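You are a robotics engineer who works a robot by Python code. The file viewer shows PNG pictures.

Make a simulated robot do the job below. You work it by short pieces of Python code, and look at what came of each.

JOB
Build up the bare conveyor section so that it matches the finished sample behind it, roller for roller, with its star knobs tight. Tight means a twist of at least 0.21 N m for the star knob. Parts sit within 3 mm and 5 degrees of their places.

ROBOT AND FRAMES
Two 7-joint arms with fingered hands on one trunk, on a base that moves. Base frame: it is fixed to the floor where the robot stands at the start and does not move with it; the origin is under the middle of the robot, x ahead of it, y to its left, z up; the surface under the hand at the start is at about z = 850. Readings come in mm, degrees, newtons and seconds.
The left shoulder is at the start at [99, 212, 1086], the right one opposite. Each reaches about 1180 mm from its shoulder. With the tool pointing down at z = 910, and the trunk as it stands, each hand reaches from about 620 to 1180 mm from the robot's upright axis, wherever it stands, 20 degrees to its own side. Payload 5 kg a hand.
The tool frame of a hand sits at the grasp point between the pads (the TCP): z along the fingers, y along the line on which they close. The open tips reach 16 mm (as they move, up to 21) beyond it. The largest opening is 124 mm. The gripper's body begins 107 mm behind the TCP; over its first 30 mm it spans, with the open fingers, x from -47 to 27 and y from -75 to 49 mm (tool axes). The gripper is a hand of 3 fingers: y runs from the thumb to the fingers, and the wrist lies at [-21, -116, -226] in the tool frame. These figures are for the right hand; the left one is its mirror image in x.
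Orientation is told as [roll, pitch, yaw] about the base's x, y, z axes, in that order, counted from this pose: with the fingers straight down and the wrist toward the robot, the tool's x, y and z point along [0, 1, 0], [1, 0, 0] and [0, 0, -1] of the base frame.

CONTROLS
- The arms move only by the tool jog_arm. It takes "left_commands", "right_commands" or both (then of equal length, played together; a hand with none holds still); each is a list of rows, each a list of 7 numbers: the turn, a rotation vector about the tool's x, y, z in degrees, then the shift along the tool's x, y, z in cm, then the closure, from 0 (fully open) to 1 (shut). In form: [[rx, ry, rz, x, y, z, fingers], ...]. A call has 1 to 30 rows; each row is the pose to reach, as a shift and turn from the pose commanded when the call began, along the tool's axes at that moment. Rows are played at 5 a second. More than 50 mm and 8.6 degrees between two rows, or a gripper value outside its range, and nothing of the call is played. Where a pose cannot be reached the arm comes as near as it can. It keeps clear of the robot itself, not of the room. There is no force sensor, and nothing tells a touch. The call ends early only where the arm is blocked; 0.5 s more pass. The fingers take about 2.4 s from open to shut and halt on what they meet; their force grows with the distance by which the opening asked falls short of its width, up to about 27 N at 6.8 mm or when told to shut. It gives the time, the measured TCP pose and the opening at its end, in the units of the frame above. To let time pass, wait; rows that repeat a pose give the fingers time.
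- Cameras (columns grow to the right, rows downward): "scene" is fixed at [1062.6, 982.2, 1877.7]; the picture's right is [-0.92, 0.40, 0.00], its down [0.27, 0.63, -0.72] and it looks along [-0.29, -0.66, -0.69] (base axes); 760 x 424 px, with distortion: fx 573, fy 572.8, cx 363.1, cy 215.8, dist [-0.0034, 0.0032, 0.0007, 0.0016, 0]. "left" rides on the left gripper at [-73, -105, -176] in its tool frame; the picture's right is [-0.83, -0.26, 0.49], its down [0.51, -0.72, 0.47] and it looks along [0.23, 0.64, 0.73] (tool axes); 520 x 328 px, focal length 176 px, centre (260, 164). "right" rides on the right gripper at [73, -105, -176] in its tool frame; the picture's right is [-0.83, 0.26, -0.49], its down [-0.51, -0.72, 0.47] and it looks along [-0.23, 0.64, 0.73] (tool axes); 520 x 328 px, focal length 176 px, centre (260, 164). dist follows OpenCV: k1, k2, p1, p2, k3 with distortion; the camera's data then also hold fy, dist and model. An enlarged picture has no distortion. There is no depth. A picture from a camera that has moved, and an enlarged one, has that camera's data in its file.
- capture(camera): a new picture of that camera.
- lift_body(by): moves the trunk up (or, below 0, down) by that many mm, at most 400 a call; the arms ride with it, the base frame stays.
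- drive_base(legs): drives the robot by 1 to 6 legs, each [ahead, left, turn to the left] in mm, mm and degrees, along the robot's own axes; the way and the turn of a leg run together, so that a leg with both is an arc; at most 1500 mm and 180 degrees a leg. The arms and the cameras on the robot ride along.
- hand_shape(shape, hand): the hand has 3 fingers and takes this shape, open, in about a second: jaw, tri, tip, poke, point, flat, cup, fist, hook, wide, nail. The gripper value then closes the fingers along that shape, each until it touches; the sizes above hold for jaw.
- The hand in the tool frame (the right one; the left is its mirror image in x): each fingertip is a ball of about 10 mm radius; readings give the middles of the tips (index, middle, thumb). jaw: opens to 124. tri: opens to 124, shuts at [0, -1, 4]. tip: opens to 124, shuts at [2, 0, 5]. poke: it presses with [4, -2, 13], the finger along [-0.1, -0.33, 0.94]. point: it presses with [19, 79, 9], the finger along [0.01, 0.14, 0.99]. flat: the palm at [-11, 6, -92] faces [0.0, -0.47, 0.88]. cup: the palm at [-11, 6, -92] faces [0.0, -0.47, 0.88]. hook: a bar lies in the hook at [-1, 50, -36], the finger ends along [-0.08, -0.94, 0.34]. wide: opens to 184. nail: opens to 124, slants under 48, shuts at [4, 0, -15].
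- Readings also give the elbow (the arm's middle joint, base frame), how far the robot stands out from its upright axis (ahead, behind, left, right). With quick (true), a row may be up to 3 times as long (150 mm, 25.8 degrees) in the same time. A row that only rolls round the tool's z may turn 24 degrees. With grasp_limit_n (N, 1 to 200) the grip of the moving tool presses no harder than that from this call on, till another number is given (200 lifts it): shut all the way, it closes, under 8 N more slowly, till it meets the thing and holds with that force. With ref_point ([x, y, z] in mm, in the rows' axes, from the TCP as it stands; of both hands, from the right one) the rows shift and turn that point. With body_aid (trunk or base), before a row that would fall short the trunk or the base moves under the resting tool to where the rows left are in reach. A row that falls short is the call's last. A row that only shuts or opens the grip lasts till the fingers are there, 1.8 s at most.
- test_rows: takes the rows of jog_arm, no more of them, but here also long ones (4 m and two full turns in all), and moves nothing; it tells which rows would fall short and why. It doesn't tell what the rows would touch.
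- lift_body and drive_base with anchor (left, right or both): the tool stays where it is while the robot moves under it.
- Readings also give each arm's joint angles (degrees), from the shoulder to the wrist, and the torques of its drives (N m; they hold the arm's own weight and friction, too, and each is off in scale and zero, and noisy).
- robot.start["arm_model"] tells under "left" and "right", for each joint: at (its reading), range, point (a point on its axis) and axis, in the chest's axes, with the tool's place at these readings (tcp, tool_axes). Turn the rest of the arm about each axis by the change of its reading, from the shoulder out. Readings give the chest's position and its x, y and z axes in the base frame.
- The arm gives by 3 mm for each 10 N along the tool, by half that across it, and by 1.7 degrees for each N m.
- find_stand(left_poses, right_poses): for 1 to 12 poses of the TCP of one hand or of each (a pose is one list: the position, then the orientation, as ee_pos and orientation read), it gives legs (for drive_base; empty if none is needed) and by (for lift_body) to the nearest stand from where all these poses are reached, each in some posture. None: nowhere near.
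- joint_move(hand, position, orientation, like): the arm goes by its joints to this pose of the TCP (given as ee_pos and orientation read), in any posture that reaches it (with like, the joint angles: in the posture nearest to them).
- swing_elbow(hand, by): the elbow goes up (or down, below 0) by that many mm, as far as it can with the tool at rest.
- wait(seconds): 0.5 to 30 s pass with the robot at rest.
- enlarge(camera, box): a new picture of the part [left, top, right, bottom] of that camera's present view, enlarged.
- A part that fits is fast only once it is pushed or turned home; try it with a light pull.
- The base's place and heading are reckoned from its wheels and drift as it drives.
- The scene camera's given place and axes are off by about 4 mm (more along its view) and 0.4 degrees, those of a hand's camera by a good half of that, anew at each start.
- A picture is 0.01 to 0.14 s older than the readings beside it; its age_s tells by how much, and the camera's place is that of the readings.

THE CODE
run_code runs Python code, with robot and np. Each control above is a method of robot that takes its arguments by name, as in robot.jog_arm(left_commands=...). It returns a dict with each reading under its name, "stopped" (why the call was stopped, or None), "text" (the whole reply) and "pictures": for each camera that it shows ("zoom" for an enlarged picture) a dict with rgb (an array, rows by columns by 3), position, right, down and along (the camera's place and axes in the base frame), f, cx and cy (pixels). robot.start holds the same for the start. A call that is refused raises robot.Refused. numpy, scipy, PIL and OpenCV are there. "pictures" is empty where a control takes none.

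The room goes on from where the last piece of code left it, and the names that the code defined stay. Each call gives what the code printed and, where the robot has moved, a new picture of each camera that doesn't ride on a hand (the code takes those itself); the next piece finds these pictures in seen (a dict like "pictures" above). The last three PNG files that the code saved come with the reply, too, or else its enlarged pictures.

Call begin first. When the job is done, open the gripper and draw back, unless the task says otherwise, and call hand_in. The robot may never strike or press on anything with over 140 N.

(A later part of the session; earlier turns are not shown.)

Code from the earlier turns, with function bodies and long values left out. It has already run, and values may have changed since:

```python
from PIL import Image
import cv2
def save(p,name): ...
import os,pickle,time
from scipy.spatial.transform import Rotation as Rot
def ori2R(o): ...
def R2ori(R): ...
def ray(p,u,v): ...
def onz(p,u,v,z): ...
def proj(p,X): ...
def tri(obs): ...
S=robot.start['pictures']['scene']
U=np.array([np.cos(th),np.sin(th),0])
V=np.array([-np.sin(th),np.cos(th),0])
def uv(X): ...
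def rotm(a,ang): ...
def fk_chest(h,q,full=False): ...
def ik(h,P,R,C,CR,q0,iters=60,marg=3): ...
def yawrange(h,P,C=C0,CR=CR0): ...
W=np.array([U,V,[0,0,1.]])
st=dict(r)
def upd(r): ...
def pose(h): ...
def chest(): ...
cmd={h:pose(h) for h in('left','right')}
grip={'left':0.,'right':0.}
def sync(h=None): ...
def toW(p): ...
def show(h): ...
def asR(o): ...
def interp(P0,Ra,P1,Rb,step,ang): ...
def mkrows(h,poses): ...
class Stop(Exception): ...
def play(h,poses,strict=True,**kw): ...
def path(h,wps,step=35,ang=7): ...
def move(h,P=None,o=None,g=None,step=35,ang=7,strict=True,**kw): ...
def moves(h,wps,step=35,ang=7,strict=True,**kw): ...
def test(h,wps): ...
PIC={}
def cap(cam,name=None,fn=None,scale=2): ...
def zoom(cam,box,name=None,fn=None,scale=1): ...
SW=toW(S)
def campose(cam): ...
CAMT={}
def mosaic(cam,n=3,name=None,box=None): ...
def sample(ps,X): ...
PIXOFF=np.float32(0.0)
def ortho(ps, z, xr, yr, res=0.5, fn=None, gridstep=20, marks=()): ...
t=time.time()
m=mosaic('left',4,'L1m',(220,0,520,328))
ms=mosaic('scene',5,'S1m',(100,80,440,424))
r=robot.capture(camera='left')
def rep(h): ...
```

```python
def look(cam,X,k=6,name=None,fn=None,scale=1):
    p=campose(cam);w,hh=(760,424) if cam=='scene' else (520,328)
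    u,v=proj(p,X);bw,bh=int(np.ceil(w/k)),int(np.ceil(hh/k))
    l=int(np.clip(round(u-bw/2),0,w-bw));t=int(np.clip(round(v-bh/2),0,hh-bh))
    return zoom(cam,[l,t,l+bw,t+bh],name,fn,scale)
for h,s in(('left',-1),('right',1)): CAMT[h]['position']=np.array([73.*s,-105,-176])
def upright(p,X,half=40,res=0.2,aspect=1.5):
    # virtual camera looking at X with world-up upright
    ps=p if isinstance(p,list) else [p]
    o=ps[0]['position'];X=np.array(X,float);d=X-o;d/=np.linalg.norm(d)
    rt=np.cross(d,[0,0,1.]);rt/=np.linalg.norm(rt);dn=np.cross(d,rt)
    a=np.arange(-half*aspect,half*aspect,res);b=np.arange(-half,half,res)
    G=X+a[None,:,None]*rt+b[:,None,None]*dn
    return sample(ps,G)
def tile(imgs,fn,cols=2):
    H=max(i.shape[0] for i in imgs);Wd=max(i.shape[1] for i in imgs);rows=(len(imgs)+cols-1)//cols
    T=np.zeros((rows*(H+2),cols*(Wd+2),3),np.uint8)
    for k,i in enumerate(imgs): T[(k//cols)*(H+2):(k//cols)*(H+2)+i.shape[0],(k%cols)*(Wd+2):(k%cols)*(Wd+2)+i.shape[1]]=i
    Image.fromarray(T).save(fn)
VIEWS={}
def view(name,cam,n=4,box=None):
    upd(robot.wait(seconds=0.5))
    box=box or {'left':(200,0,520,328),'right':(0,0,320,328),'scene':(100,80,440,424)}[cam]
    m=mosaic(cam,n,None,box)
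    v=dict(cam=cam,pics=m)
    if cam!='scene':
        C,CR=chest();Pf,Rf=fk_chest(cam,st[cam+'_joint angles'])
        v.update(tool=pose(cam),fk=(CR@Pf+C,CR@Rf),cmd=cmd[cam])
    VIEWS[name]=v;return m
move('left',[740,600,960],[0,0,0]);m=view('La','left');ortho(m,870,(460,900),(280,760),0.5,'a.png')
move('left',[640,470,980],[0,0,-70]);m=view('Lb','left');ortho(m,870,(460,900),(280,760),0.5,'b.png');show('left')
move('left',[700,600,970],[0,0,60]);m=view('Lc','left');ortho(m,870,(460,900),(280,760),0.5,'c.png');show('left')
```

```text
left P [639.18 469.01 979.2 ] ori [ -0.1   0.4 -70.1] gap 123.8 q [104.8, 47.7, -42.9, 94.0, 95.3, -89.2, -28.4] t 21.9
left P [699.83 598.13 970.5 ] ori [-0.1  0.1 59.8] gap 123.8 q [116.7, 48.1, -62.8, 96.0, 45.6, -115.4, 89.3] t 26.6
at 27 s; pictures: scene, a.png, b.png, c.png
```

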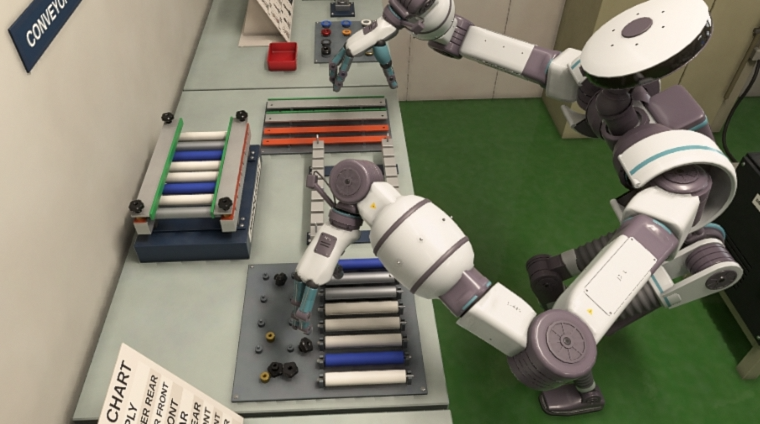

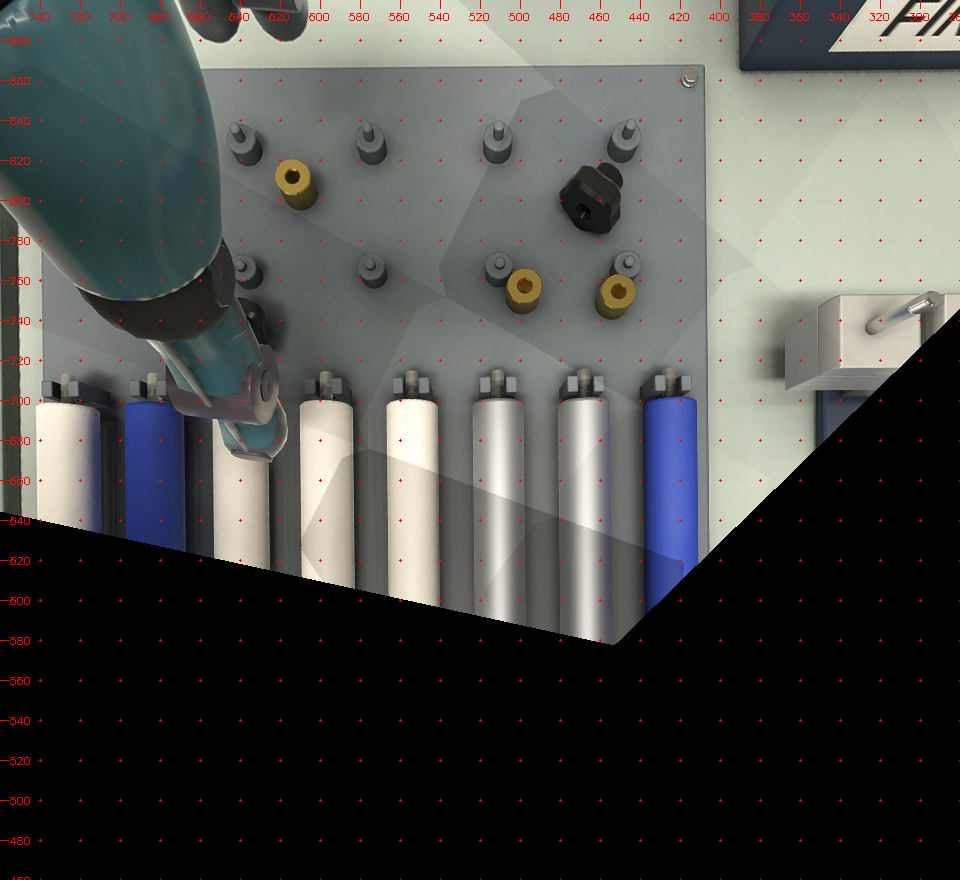

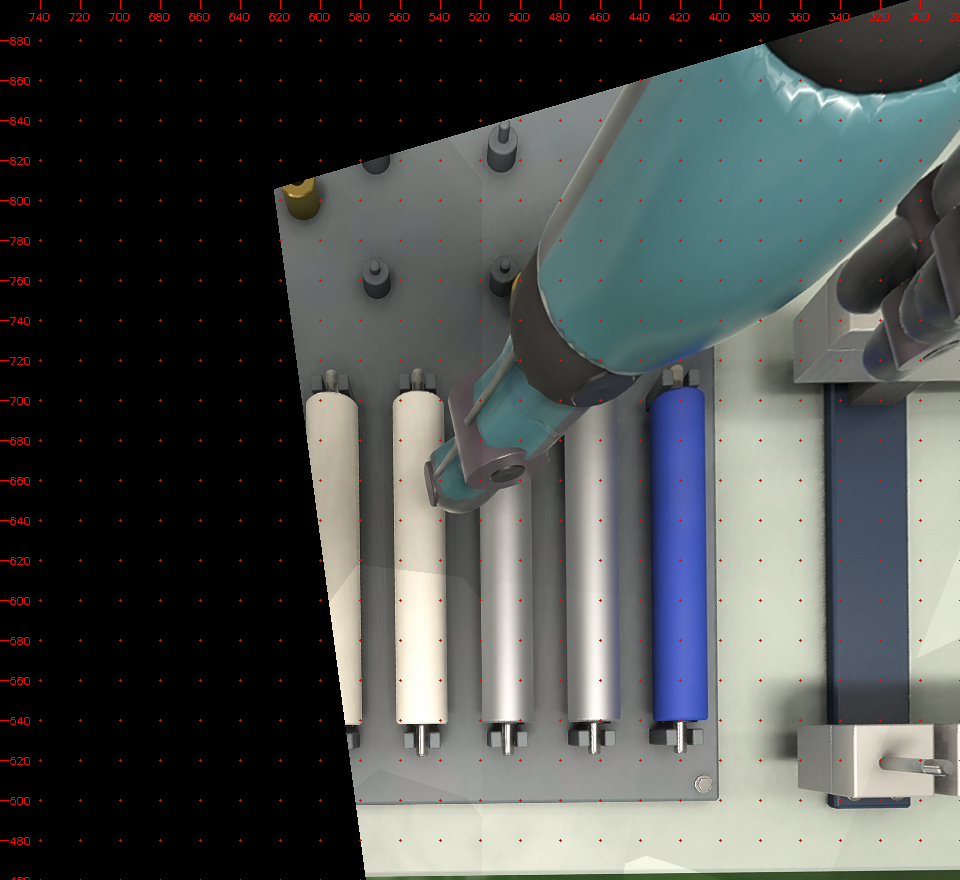

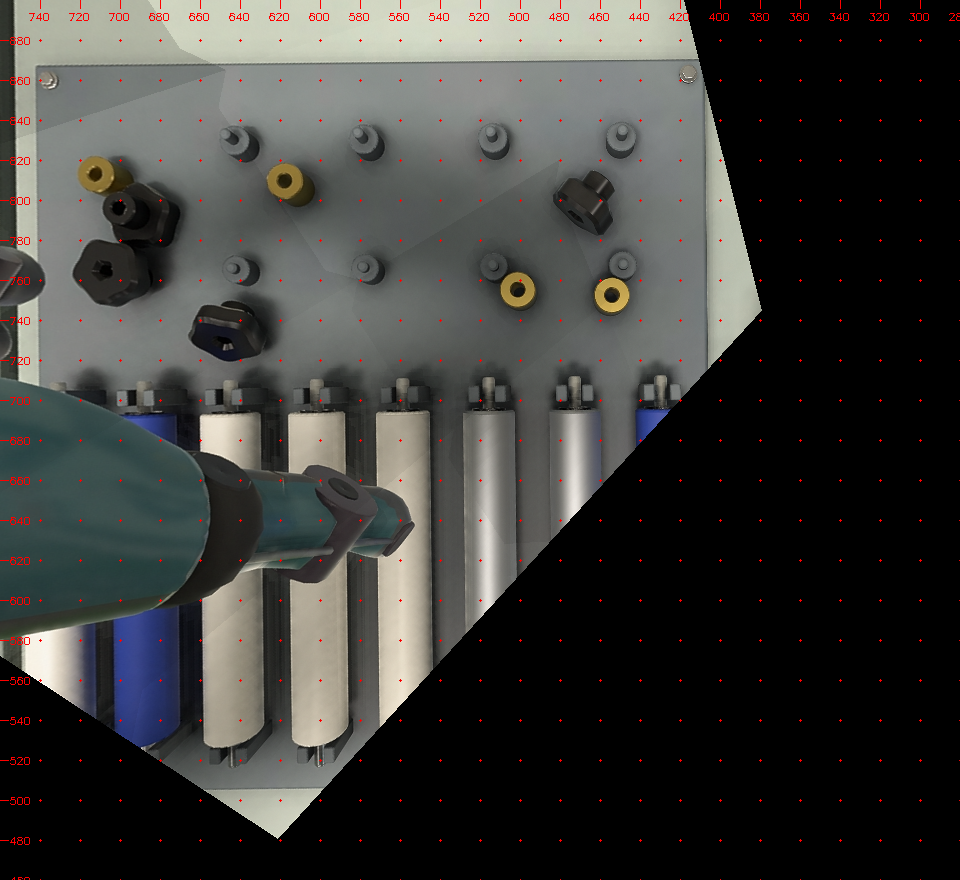

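```python
def show(h):
    P,R=pose(h);print(h,'P',P,'ori',R2ori(R),'gap',st[h+'_finger_gap'],'q',st[h+'_joint angles'],'elbow',W@np.array(st[h+'_elbow']),'t',st['clock'])
show('left')
moves('left',[([700,600,1040],[0,0,60]),([640,560,1040],[0,0,90])]);m=view('Ld','left');show('left')
move('right',[620,-260,1060],[0,0,0]);m=view('Ra','right');show('right');ortho(m,900,(460,940),(-340,360),0.7,'a.png')
move('left',[620,380,1060],[0,0,0]);m=view('Le','left');show('left');ortho(m,900,(460,940),(-340,360),0.7,'b.png')
move('left',[700,300,1060],[0,0,50]);m=view('Lf','left');show('left');ortho(m,900,(460,940),(-340,360),0.7,'c.png')
```

```text
left P [699.83 598.13 970.5 ] ori [-0.1  0.1 59.8] gap 123.8 q [116.7, 48.1, -62.8, 96.0, 45.6, -115.4, 89.3] elbow [ 309.1   779.44 1045.1 ] t 26.6
left P [ 638.93  560.61 1039.1 ] ori [-0.1  0.  89.8] gap 123.9 q [155.6, 43.2, -110.5, 95.1, 84.2, -115.3, 131.7] elbow [ 294.02  748.7  1262.9 ] t 29.2
right P [ 620.53 -260.1  1058.2 ] ori [-0.1 -0.1  0.1] gap 123.9 q [110.1, 70.7, -44.8, 99.8, -106.2, 86.7, -157.0] elbow [ 152.22 -422.51 1064.6 ] t 32.7
left P [ 620.54  381.1  1060.5 ] ori [0.1 0.2 0.1] gap 123.9 q [150.0, 48.2, -94.1, 111.6, 76.5, -80.5, 64.7] elbow [ 281.9   778.32 1222.8 ] t 36.2
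left P [ 699.31  297.57 1060.4 ] ori [-0.3  0.1 49.9] gap 123.9 q [149.1, 23.7, -98.3, 89.0, 76.1, -105.3, 108.6] elbow [ 386.05  603.54 1258.8 ] t 38.8
at 39 s; pictures: scene, a.png, b.png, c.png
```

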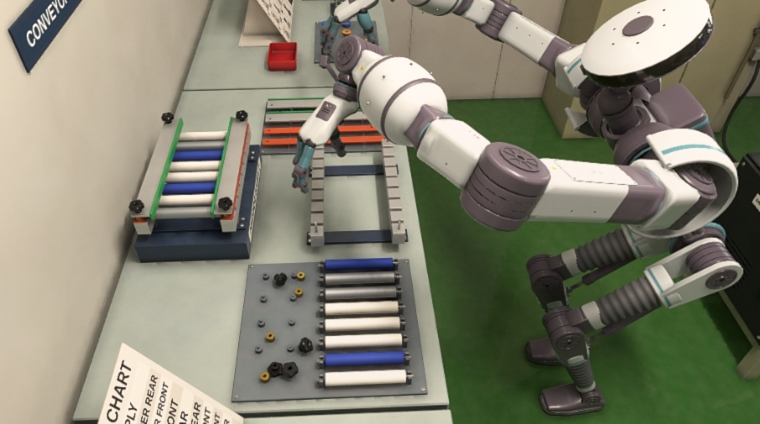

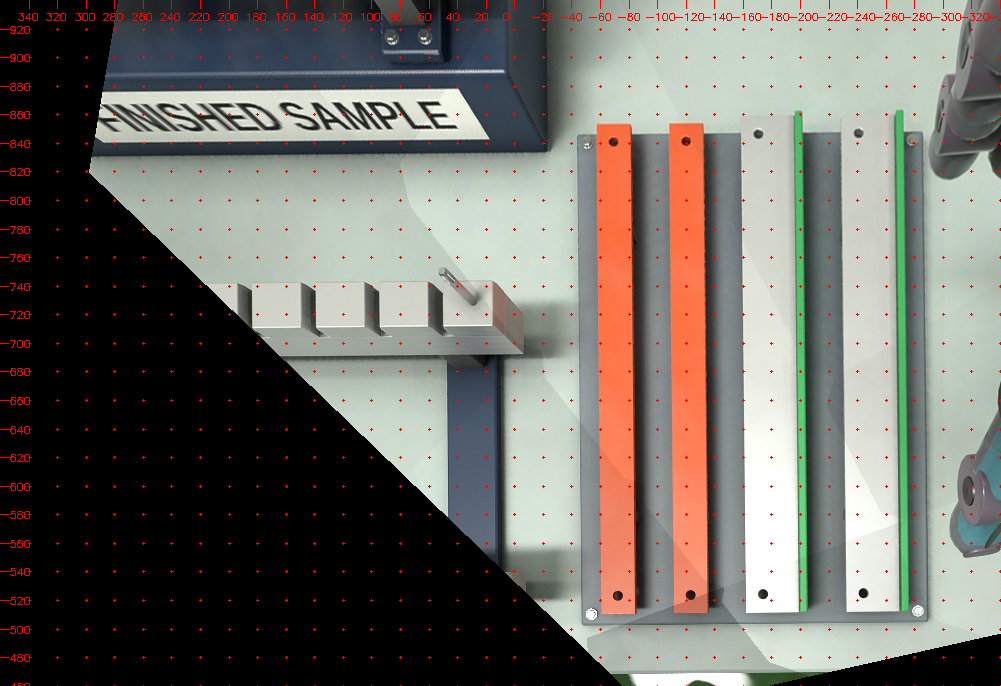

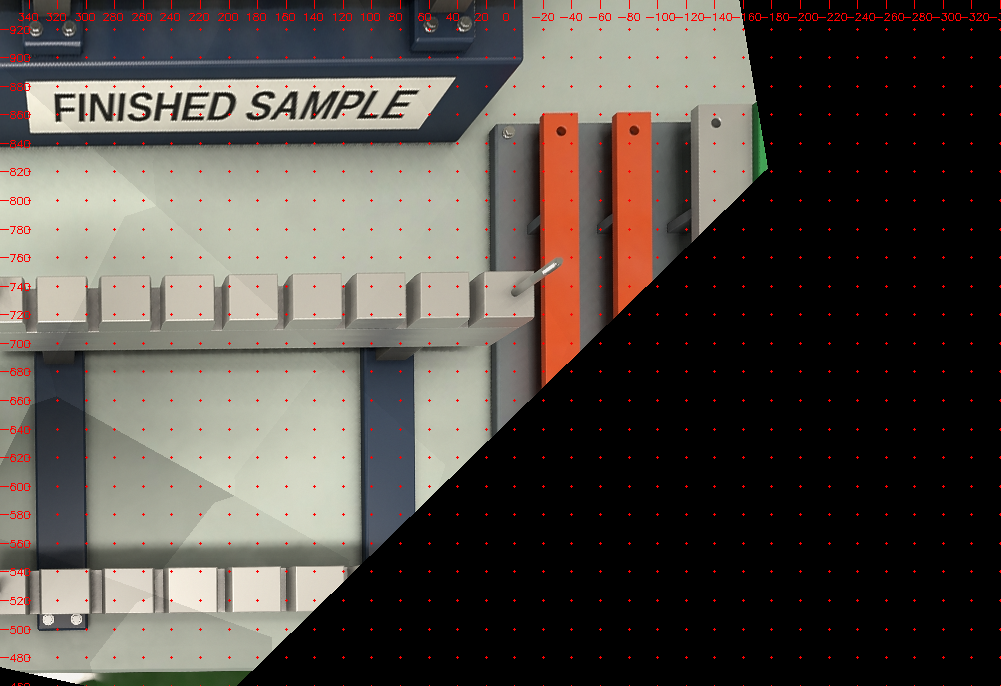

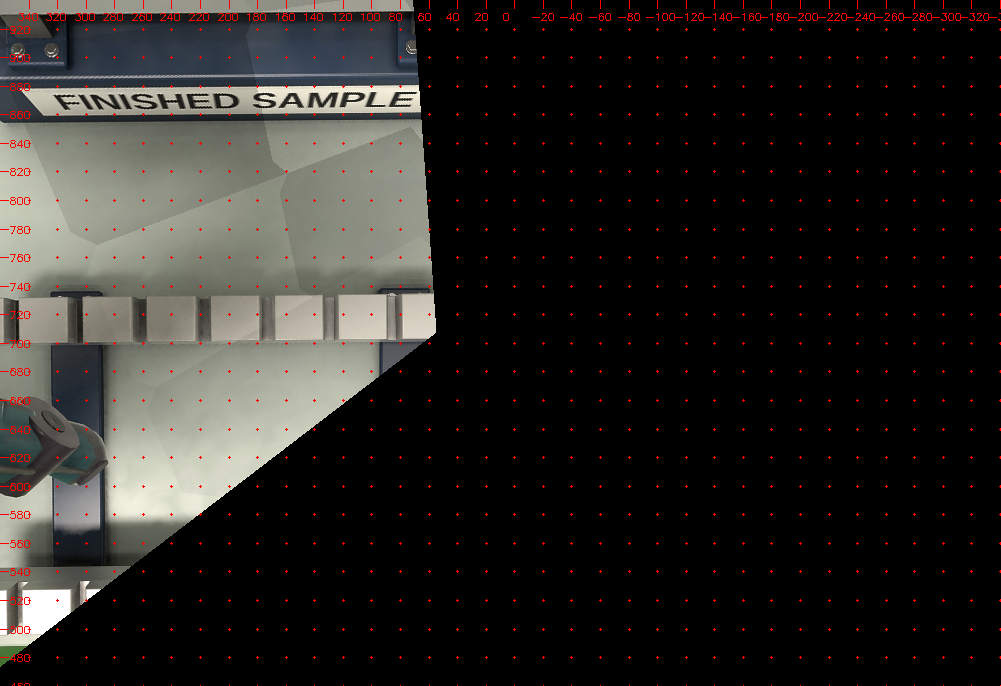

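```python
move('left',[560,470,1020],[0,0,0]);m=view('Lg','left');show('left');a=ortho(m,919,(460,940),(-340,460),1.0)
move('left',[560,600,1080],[0,0,0])
move('right',[640,-130,1000],[0,0,-60]);m=view('Rb','right');show('right');b=ortho(m,919,(460,940),(-340,460),1.0)
move('right',[700,-230,1000],[0,0,-90]);m=view('Rc','right');show('right');c=ortho(m,919,(460,940),(-340,460),1.0)
moves('right',[([640,-100,1030],[0,0,-40]),([580,60,1030],[0,0,10])]);m=view('Rd','right');show('right');d=ortho(m,919,(460,940),(-340,460),1.0)
move('right',[650,-40,1030],[0,0,80]);m=view('Re','right');show('right');e=ortho(m,919,(460,940),(-340,460),1.0)
move('right',[680,300,1030],[0,0,10]);m=view('Rf','right');show('right');f=ortho(m,919,(460,940),(-40,760),1.0)
tile([a,b,c,d,e,f],'a.png')
```

```text
left P [ 559.41  470.31 1018.9 ] ori [ 0.2 -0.2 -0. ] gap 123.9 q [149.9, 62.8, -96.2, 122.9, 74.7, -78.3, 61.8] elbow [ 197.8   855.08 1183.6 ] t 41.9
right P [ 637.96 -131.4   998.4 ] ori [ -0.1   0.3 -60.2] gap 123.9 q [127.5, 55.0, -74.6, 105.3, -122.7, 115.2, -82.4] elbow [ 269.28 -351.87 1104.5 ] t 46.7
right P [ 701.19 -229.99  996.9 ] ori [  0.    0.  -90.2] gap 124.0 q [140.0, 50.3, -94.6, 82.9, -115.8, 115.1, -66.7] elbow [ 290.38 -322.56 1163.  ] t 48.6
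right P [ 579.67   58.41 1027.8 ] ori [ 0.  -0.2  9.9] gap 124.0 q [145.8, 56.6, -91.8, 119.1, -103.5, 75.4, -124.4] elbow [ 243.97 -357.09 1186.8 ] t 52.7
right P [ 612.6    13.64 1026.1 ] ori [-0.1  0.1 41.3] gap 124.0 q [134.0, 59.9, -79.4, 107.1, -85.7, 68.8, -172.3] elbow [ 235.73 -376.64 1132.1 ] t 54.7
right P [ 847.69  258.99 1027.4 ] ori [  0.    0.1 -28.7] gap 124.0 q [138.4, 9.3, -90.4, 59.5, -116.3, 89.9, -102.9] elbow [ 433.44  -21.07 1185.8 ] t 58.2
at 58 s; pictures: scene, a.png
```

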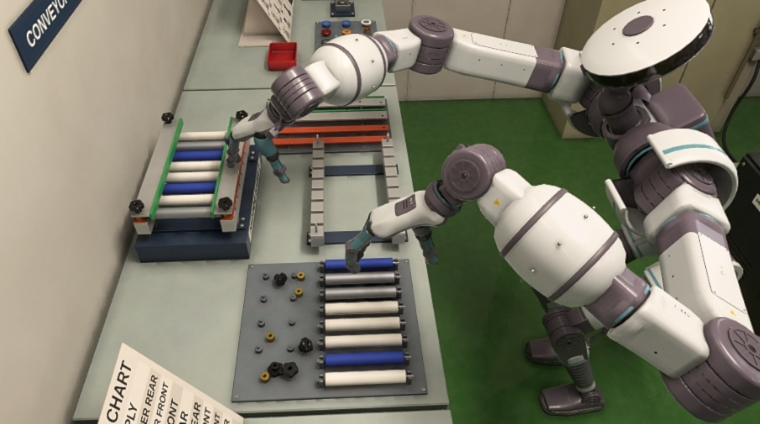

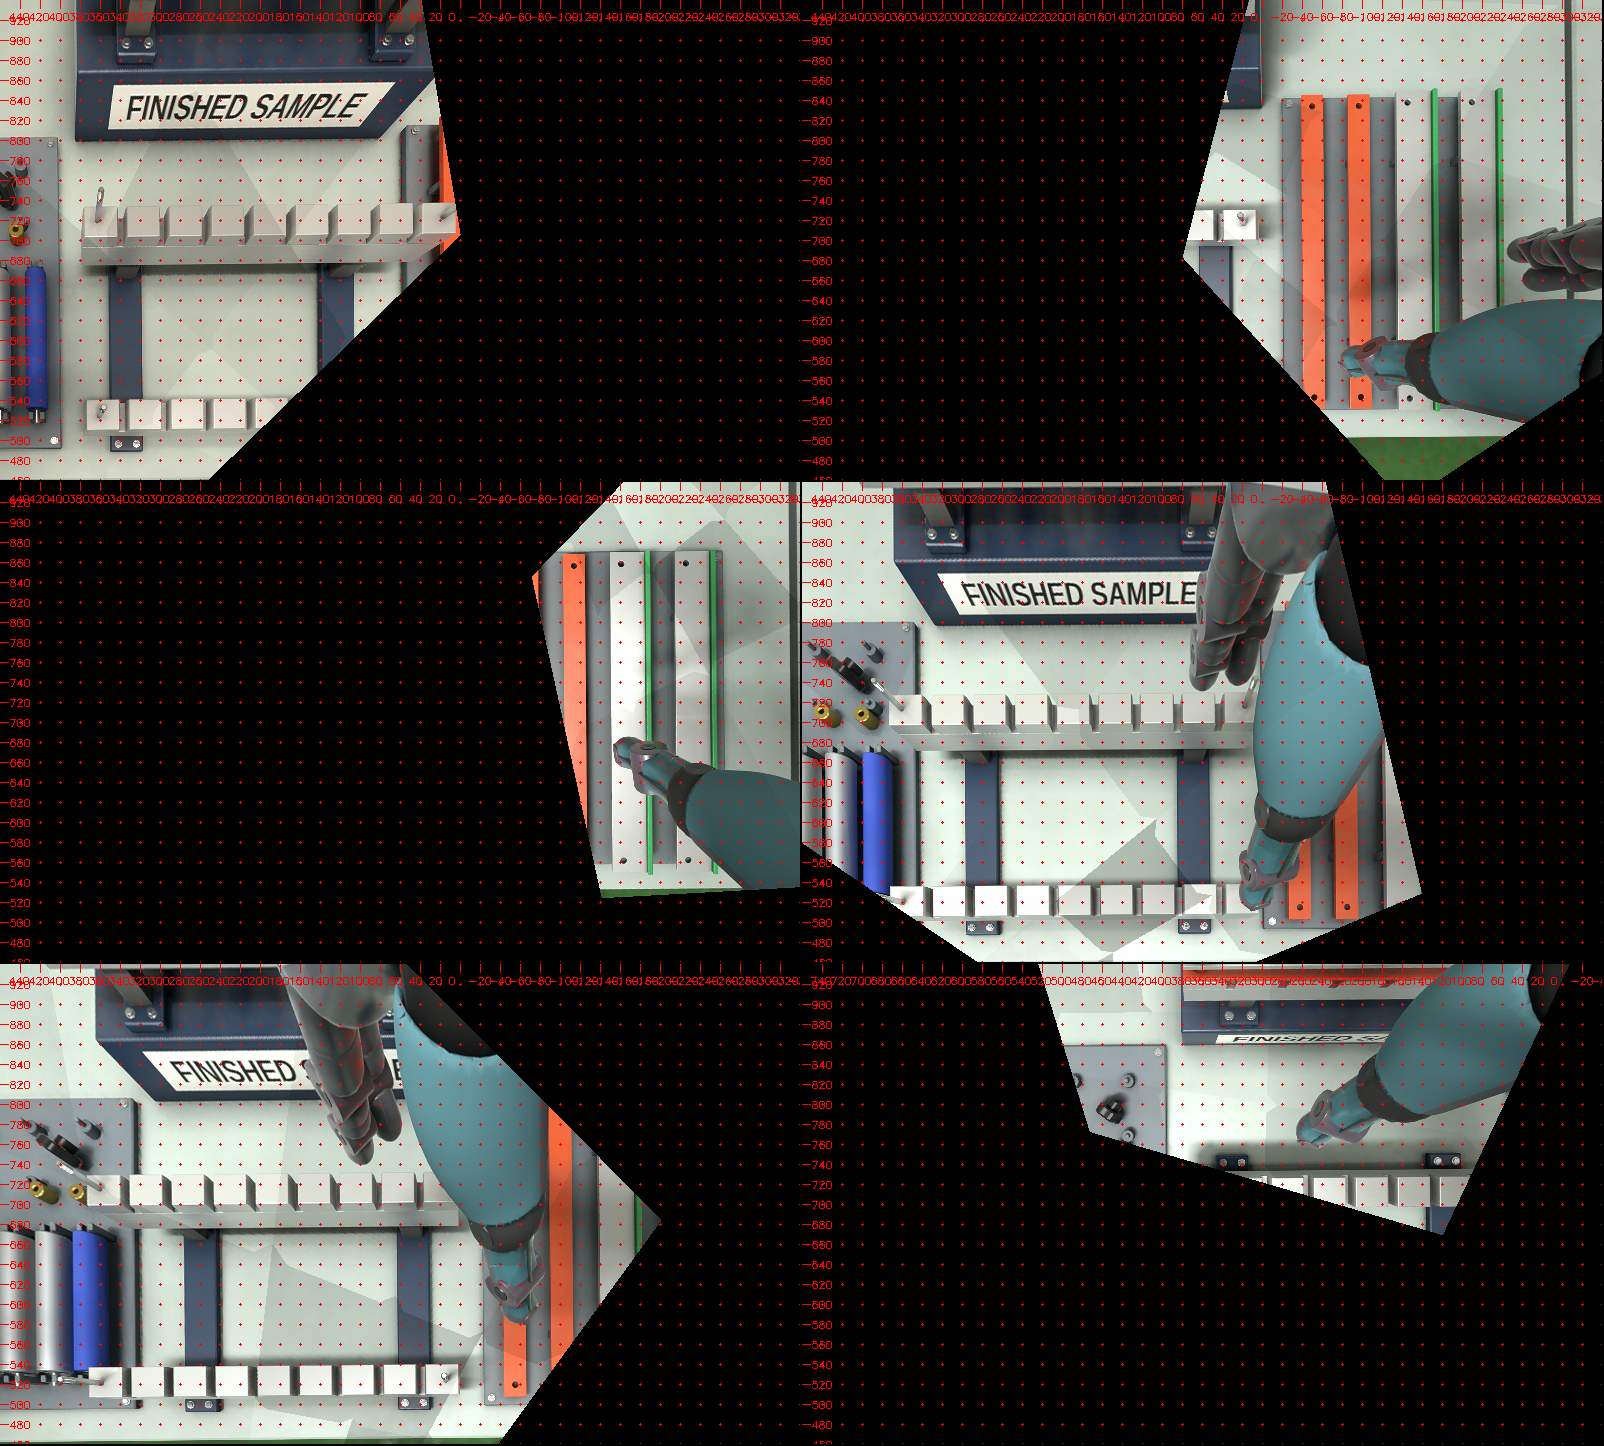

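```python
print(st['text'][:200])
sync('right')
def play(h,poses,strict=True,tol=6,**kw):
    for i in range(0,len(poses),30):
        ch=poses[i:i+30]
        r=upd(robot.jog_arm(**{h+'_commands':mkrows(h,ch)},**kw))
        cmd[h]=(ch[-1][0].copy(),ch[-1][1].copy());grip[h]=ch[-1][2]
        P,R=pose(h);e=np.linalg.norm(P-cmd[h][0]);a=np.degrees(Rot.from_matrix(R.T@cmd[h][1]).magnitude())
        extra=[l for l in r['text'].split('\n') if l.split(':')[0] not in r]
        if extra: print('MSG',extra)
        if r['stopped'] or e>tol or a>3 or any('short' in l or 'reach' in l for l in extra):
            print('STOPPED',r['stopped'],'err',e,a);sync(h);show(h)
            if strict: raise Stop(r['stopped'])
            return r
    return r
P,R=pose('right')
moves('right',[(P+[0,0,60],None),([680,150,1090],[0,0,-20]),([600,-200,1090],[0,0,0])]);show('right')
m=view('S2','scene',5)
ms=PIC['S1m']
a=ortho(ms,990,(860,1200),(-60,400),0.6,gridstep=40);b=ortho(m,990,(860,1200),(-60,400),0.6,gridstep=40)
tile([a,b],'a.png')
```

```text
clock: 58.2
left_ee_pos: [736.0, 359.2, 1080.2]
left_orientation: [0.2, -0.2, -21.0]
left_finger_gap: 123.9
left_shape: jaw
left_fingertips: [[-8.7, 70.3, 3.7], [15.3, 71.7, 4.4], [-0.5, -72.0, 2.1]]

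right P [ 600.97 -197.44 1087.1 ] ori [0.3 0.1 0.3] gap 124.0 q [140.5, 73.0, -79.5, 105.5, -99.0, 81.1, -147.5] elbow [ 133.74 -424.03 1139.7 ] t 63.2
at 64 s; pictures: scene, a.png
```

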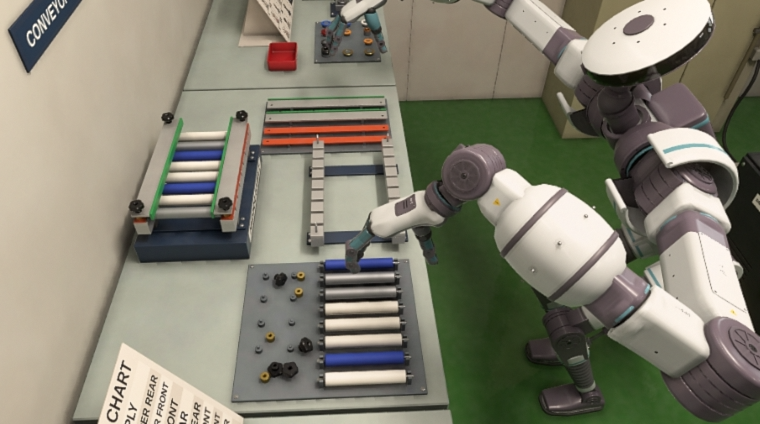

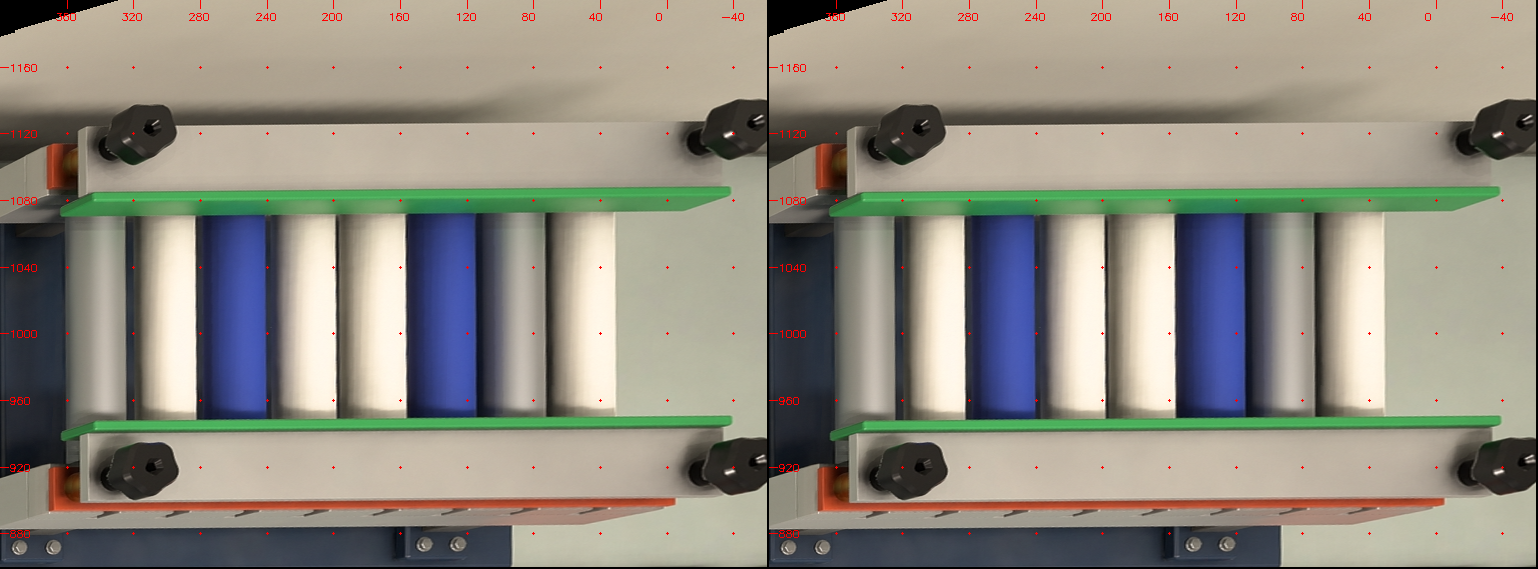

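```python
from scipy import ndimage as ndi, signal
VIEWS['L1']=dict(cam='left',pics=PIC['L1m'],tool=PIC['L1m'][0]['tool'])
def patch(ps,X,half,res=0.15):
    a=np.arange(-half,half+res/2,res)
    G=np.stack([*np.meshgrid(X[0]-a,X[1]-a,indexing='ij'),np.full((len(a),len(a)),float(X[2]))],-1)
    if isinstance(ps,list):
        def marg(p):
            q=proj(p,X);H,Wd=p['rgb'].shape[:2];return min(q[0],Wd-q[0],q[1],H-q[1])
        best=max(ps,key=marg);im=sample([best],G)
        if (im.sum(2)==0).mean()>0.0:
            im2=sample(ps,G);m=im.sum(2)==0;im[m]=im2[m]
        return im,a
    return sample(ps,G),a
def circfit(ps,X,rs,search=5,res=0.15,sign=None,arc=None,pw=0.5):
    rs=np.atleast_1d(rs);half=search+max(rs)+1.5
    im,a=patch(ps,X,half,res);n=len(a)
    if (im.sum(2)==0).mean()>0.3: return None
    f=cv2.GaussianBlur(im.astype(np.float32),(0,0),1.3)
    gi=np.gradient(f,axis=0);gj=np.gradient(f,axis=1)
    ns=int(search/res);c0=(n-1)/2;off=np.arange(-ns,ns+1)
    I,J=np.meshgrid(off+c0,off+c0,indexing='ij');I=I.astype(np.float32);J=J.astype(np.float32)
    sc=np.zeros_like(I);angs=np.linspace(0,2*np.pi,48,endpoint=False)
    for t in angs:
        if arc is not None and np.cos(t-arc[0])<arc[1]:continue
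        g=gi*np.cos(t)+gj*np.sin(t)
        g=np.linalg.norm(g,axis=2) if sign is None else np.maximum(0,sign*g.sum(2))
        g=(g**pw).astype(np.float32)
        for r_ in rs: sc+=cv2.remap(g,J+np.float32(r_/res*np.sin(t)),I+np.float32(r_/res*np.cos(t)),cv2.INTER_LINEAR)
    i,j=np.unravel_index(sc.argmax(),sc.shape);di=dj=0
    if 0<i<2*ns and 0<j<2*ns:
        di=0.5*(sc[i-1,j]-sc[i+1,j])/(sc[i-1,j]-2*sc[i,j]+sc[i+1,j]);dj=0.5*(sc[i,j-1]-sc[i,j+1])/(sc[i,j-1]-2*sc[i,j]+sc[i,j+1])
    ci,cj=c0+off[i]+di,c0+off[j]+dj
    Xn=np.array([X[0]-(ci-c0)*res,X[1]-(cj-c0)*res,X[2]])
    d=im.copy()
    for r_ in rs:
        for t in angs[::2]: cv2.circle(d,(int(round(cj+r_/res*np.sin(t))),int(round(ci+r_/res*np.cos(t)))),0,(0,255,255),1)
    return Xn,sc.max()/len(angs)/len(rs),d
def lab(im,t):
    im=np.ascontiguousarray(im);cv2.putText(im,t,(2,11),0,0.4,(255,0,255),1);return im
LM={'sp1':([754,452,870],[8.5,3.6]),'sp2':([756,499,870],[8.5,3.6]),'sp3':([811,615,870],[8.5,3.6]),'sp4':([812,710,870],[8.5,3.6]),
'ts1':([508,406,856],[4.8]),'ts2':([875,409,856],[4.8]),'ts3':([872,740,856],[4.8]),
'o1f':([862,-62,880],[3.5]),'o2f':([862,-116,880],[3.5]),'g1f':([868,-170,880],[3.5]),'g2f':([868,-244,880],[3.5]),
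'o1n':([524,-66,880],[3.5]),'o2n':([524,-120,880],[3.5]),'g1n':([525,-173,880],[3.5]),'g2n':([525,-247,880],[3.5])}
ims=[]
for k,(X,rs) in LM.items():
    for vn,v in VIEWS.items():
        if vn=='S2':continue
        im,a=patch(v['pics'],np.array(X,float),16,0.25)
        if (im.sum(2)==0).mean()<0.3: ims.append(lab(im,k+' '+vn))
tile(ims,'a.png',10)
```

```text
at 64 s; pictures: a.png
```

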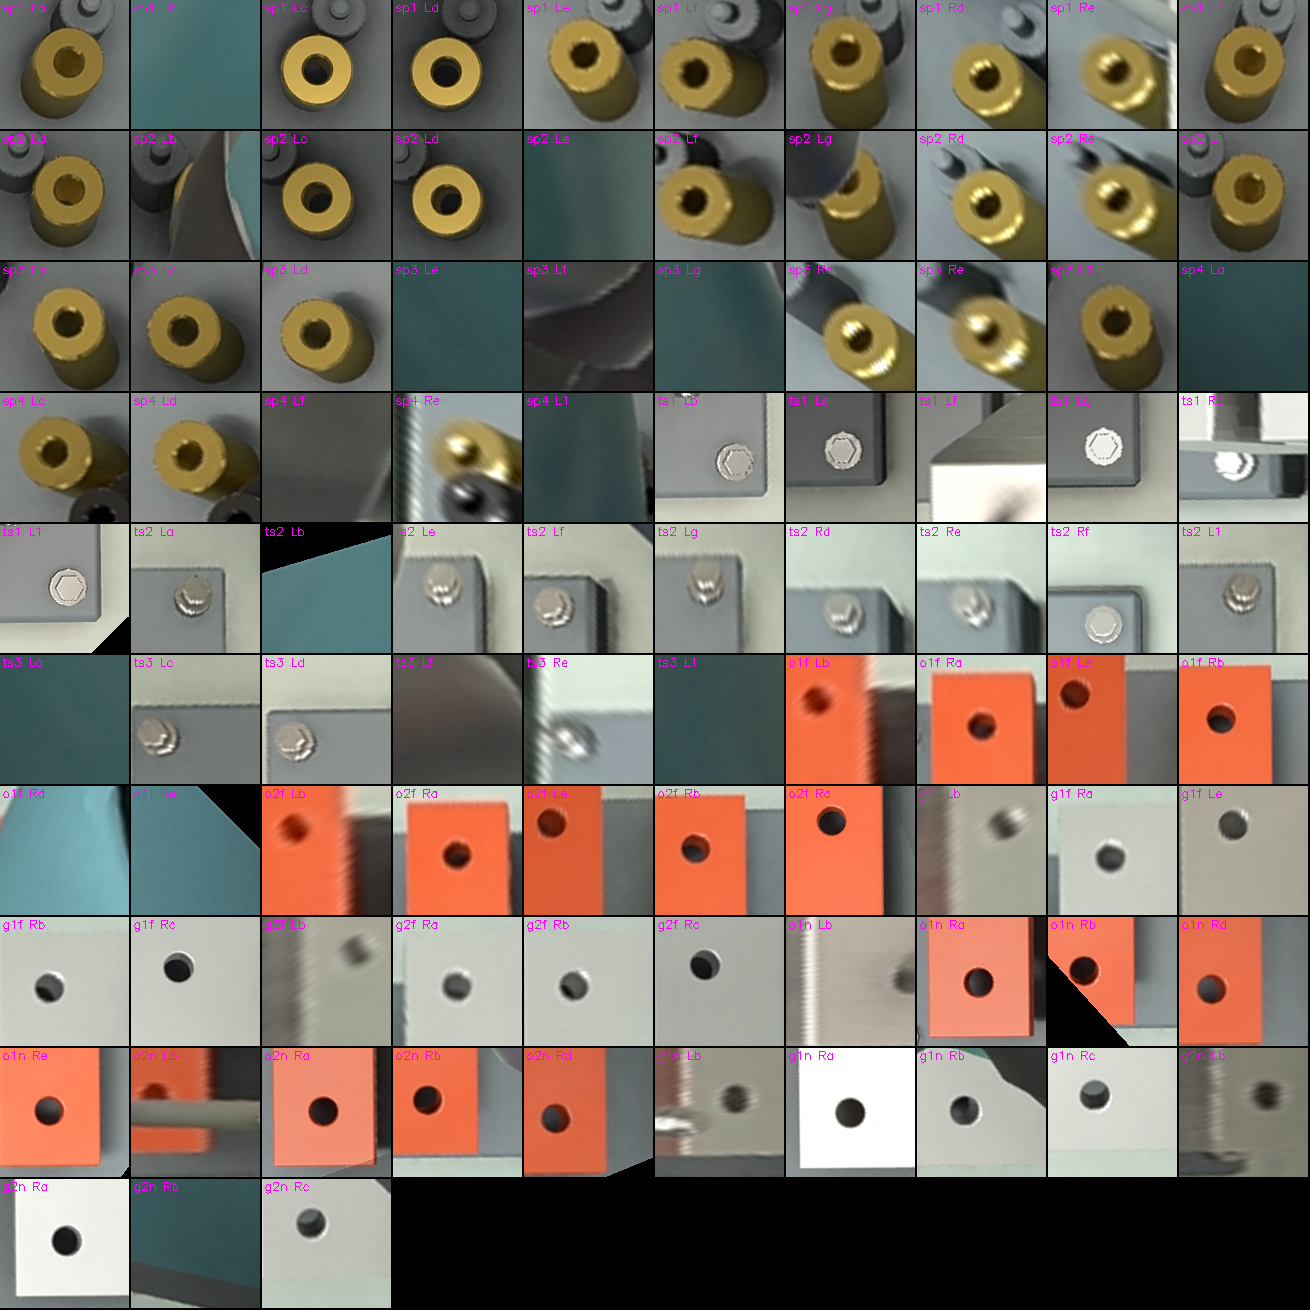

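```python
WL={'sp1':'La Lc Ld Le Lf Lg Rd L1','sp2':'La Lc Ld Lf Rd L1','sp3':'La Lc Ld L1 Rd','sp4':'Lc Ld','ts1':'Lb Le Lg L1','ts2':'La Le Lf Lg Rd Rf L1','ts3':'Lc Ld',
'o1f':'Ra Le Rb Lb','o2f':'Ra Le Rb Rc Lb','g1f':'Ra Le Rb Rc','g2f':'Ra Rb Rc','o1n':'Ra Rb Rd Re','o2n':'Ra Rb Rd','g1n':'Ra Rb Rc Lb','g2n':'Ra Rc'}
def camR(p): return np.array([p['right'],p['down'],p['along']]).T
OBS=[];ims=[]
def addobs(vn,k,Xn,w=1):
    p=VIEWS[vn]['pics'][0];c=camR(p).T@(Xn-p['position']);OBS.append((vn,k,c/np.linalg.norm(c),w))
for k,(X,rs) in LM.items():
    rs=[8.8,3.8] if k[0]=='s' else [4.7] if k[0]=='t' else [3.75]
    for vn in WL[k].split():
        o=circfit(VIEWS[vn]['pics'],np.array(X,float),rs,11,0.2)
        if o is None: print('none',k,vn);continue
        addobs(vn,k,o[0],0.5 if (k[0]=='t' or (vn=='Lb')) else 1);ims.append(lab(cv2.resize(o[2],(150,150)),k+' '+vn))
tile(ims,'a.png',9)
for k in LM:
    A=np.zeros((3,3));b=np.zeros(3)
    for vn,kk,c,w in OBS:
        if kk==k:
            p=VIEWS[vn]['pics'][0];d=camR(p)@c;M=np.eye(3)-np.outer(d,d);A+=M;b+=M@p['position']
    print(k,np.linalg.solve(A,b))
# blocks
ims=[]
for vn in 'Lb Le Lf Lg Ra Rb Rd Re Rf S2'.split():
    ims.append(lab(ortho(VIEWS[vn]['pics'],919,(690,745),(-20,390),0.35,gridstep=20),vn))
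tile(ims,'b.png',1)
```

```text
sp1 [752.19 452.74 873.34]
sp2 [754.64 499.61 873.04]
sp3 [809.65 615.06 871.26]
sp4 [811.89 710.02 872.24]
ts1 [508.92 406.81 864.54]
ts2 [866.77 410.32 863.16]
ts3 [863.85 742.79 862.73]
o1f [868.74 -58.17 875.01]
o2f [ 869.52 -112.48  875.17]
g1f [ 871.64 -168.01  876.93]
g2f [ 873.04 -244.6   873.18]
o1n [523.92 -62.17 872.41]
o2n [ 523.85 -116.92  871.49]
g1n [ 526.68 -170.47  880.21]
g2n [ 525.4  -247.04  874.29]
at 64 s; pictures: a.png, b.png
```

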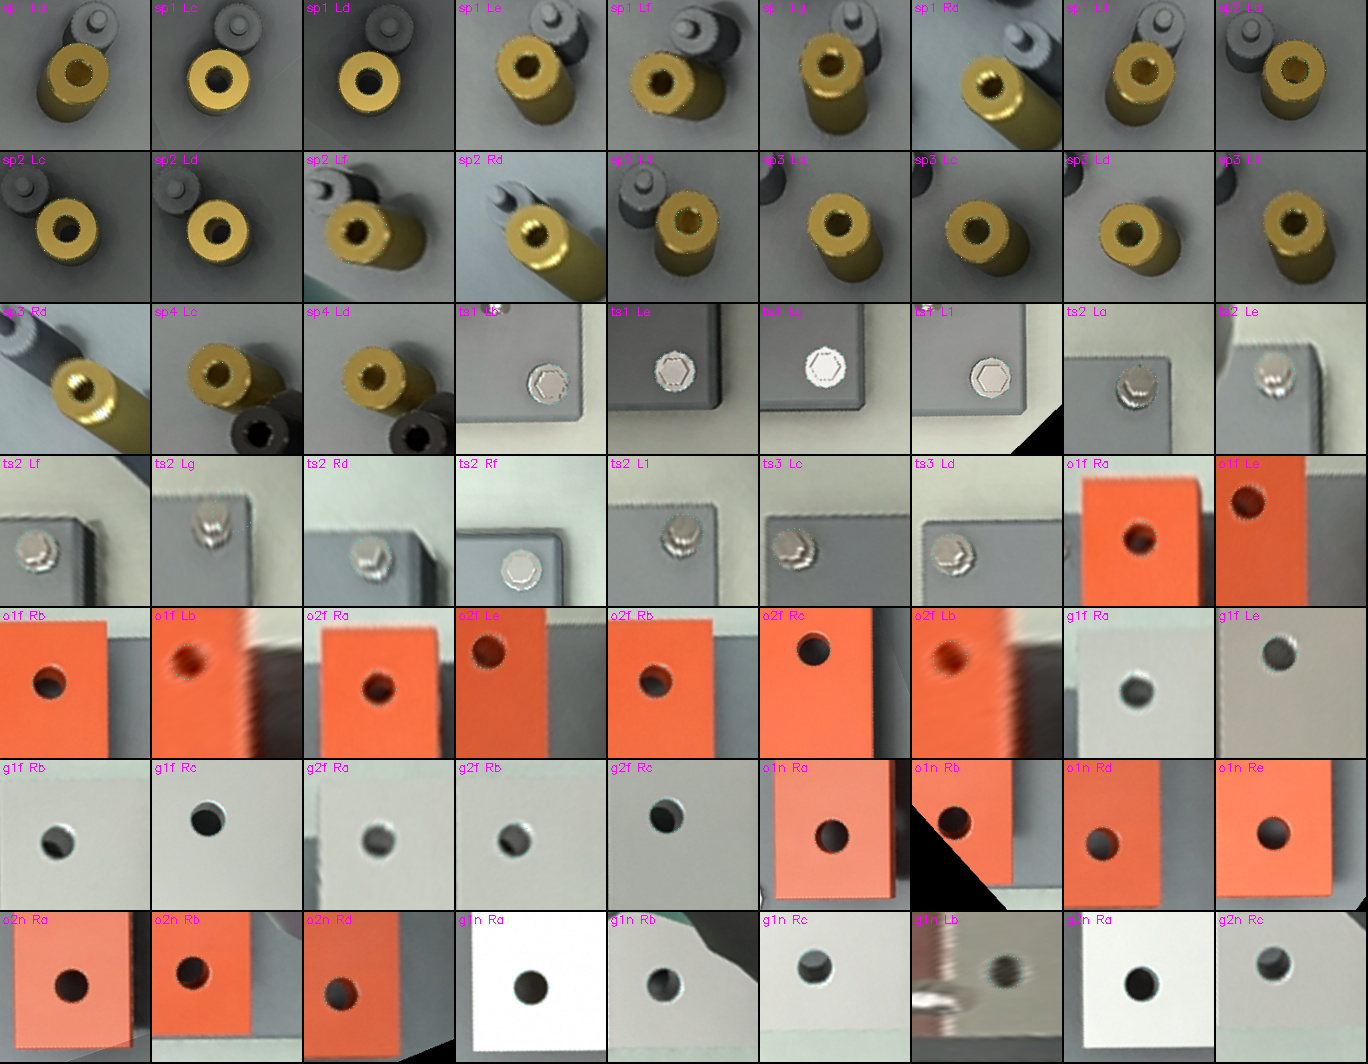

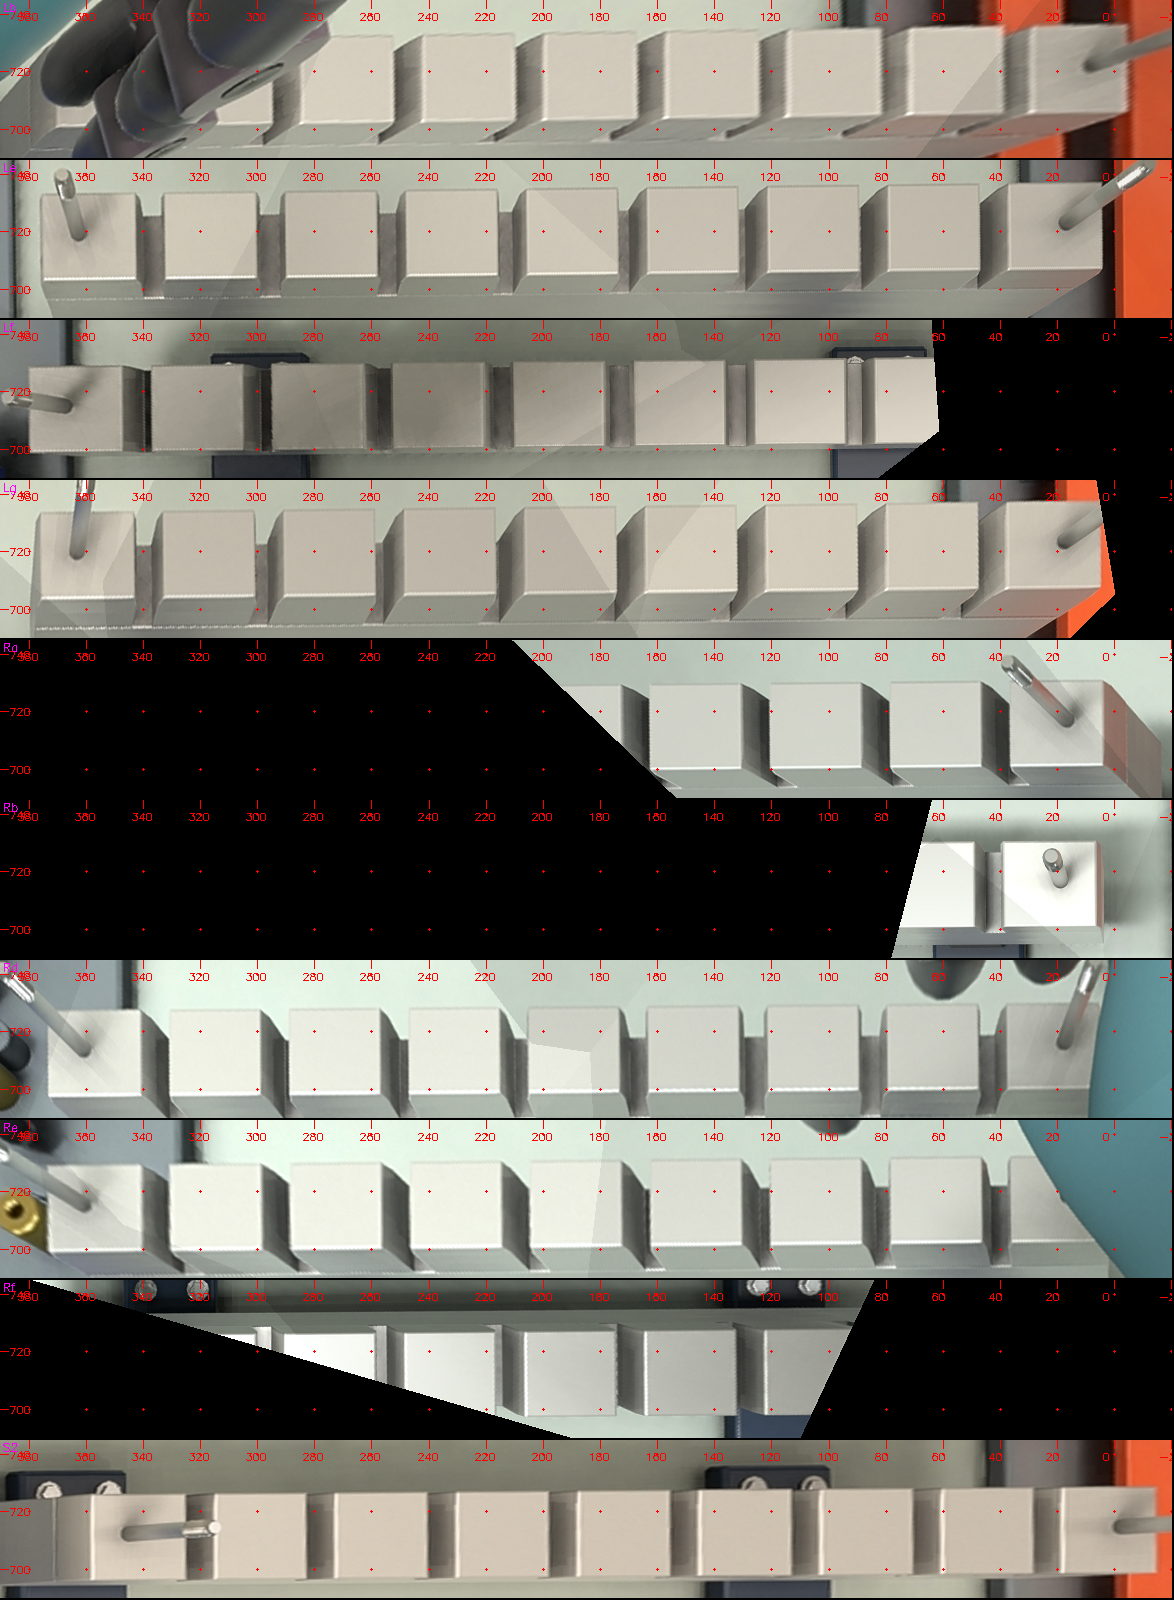

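```python
def rectfit(ps,X,hx,hy,search=5,res=0.2,yaw=0.5):
    half=search+max(hx,hy)+2
    im,a=patch(ps,X,half,res);n=len(a)
    if (im.sum(2)==0).mean()>0.02: return None
    f=cv2.GaussianBlur(im.astype(np.float32),(0,0),1.2)
    gi=np.linalg.norm(np.gradient(f,axis=0),axis=2)**.5;gj=np.linalg.norm(np.gradient(f,axis=1),axis=2)**.5
    ns=int(search/res);c0=(n-1)/2;off=np.arange(-ns,ns+1)
    I,J=[x.astype(np.float32) for x in np.meshgrid(off+c0,off+c0,indexing='ij')]
    sc=np.zeros_like(I);pts=[];cy_,sy_=np.cos(np.radians(yaw)),np.sin(np.radians(yaw))
    for s in(-1,1):
        for t in np.linspace(-.85,.85,12): pts+=[(s*hx,t*hy,gi),(t*hx,s*hy,gj)]
    pts=[(cy_*x-sy_*y,sy_*x+cy_*y,g) for x,y,g in pts]
    for x,y,g in pts: sc+=cv2.remap(g,J-np.float32(y/res),I-np.float32(x/res),cv2.INTER_LINEAR)
    i,j=np.unravel_index(sc.argmax(),sc.shape);di=dj=0
    if not(0<i<2*ns and 0<j<2*ns): return None
    di=0.5*(sc[i-1,j]-sc[i+1,j])/(sc[i-1,j]-2*sc[i,j]+sc[i+1,j]);dj=0.5*(sc[i,j-1]-sc[i,j+1])/(sc[i,j-1]-2*sc[i,j]+sc[i,j+1])
    ci,cj=c0+off[i]+di,c0+off[j]+dj
    d=im.copy()
    for x,y,g in pts: cv2.circle(d,(int(round(cj-y/res)),int(round(ci-x/res))),1,(255,0,0),-1)
    return np.array([X[0]-(ci-c0)*res,X[1]-(cj-c0)*res,X[2]]),sc.max()/len(pts),d
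OBS=[o for o in OBS if not(o[0]=='Lg' and o[1]=='ts2') and o[1][0]!='B']
ims=[];BOBS=[]
for vn in 'Lb Le Lf Lg Ra Rb Rd Re Rf S2'.split():
    for side,x0 in(('f',716),('n',526)):
        for k in range(-4,5):
            X=np.array([x0-k*42*0.009,190+42*k,919.])
            if vn=='S2':X+=[-4,-17,0]
            if vn=='Lb' and side=='f' and k>1:continue
            o=rectfit(VIEWS[vn]['pics'],X,15,16,7)
            if o is None:continue
            BOBS.append((vn,'B%s%d'%(side,k),o[0]));ims.append(lab(cv2.resize(o[2],(110,110),interpolation=cv2.INTER_AREA),'%s %s%d'%(vn,side,k)))
tile(ims,'a.png',12)
```

```text
at 64 s; pictures: a.png
```

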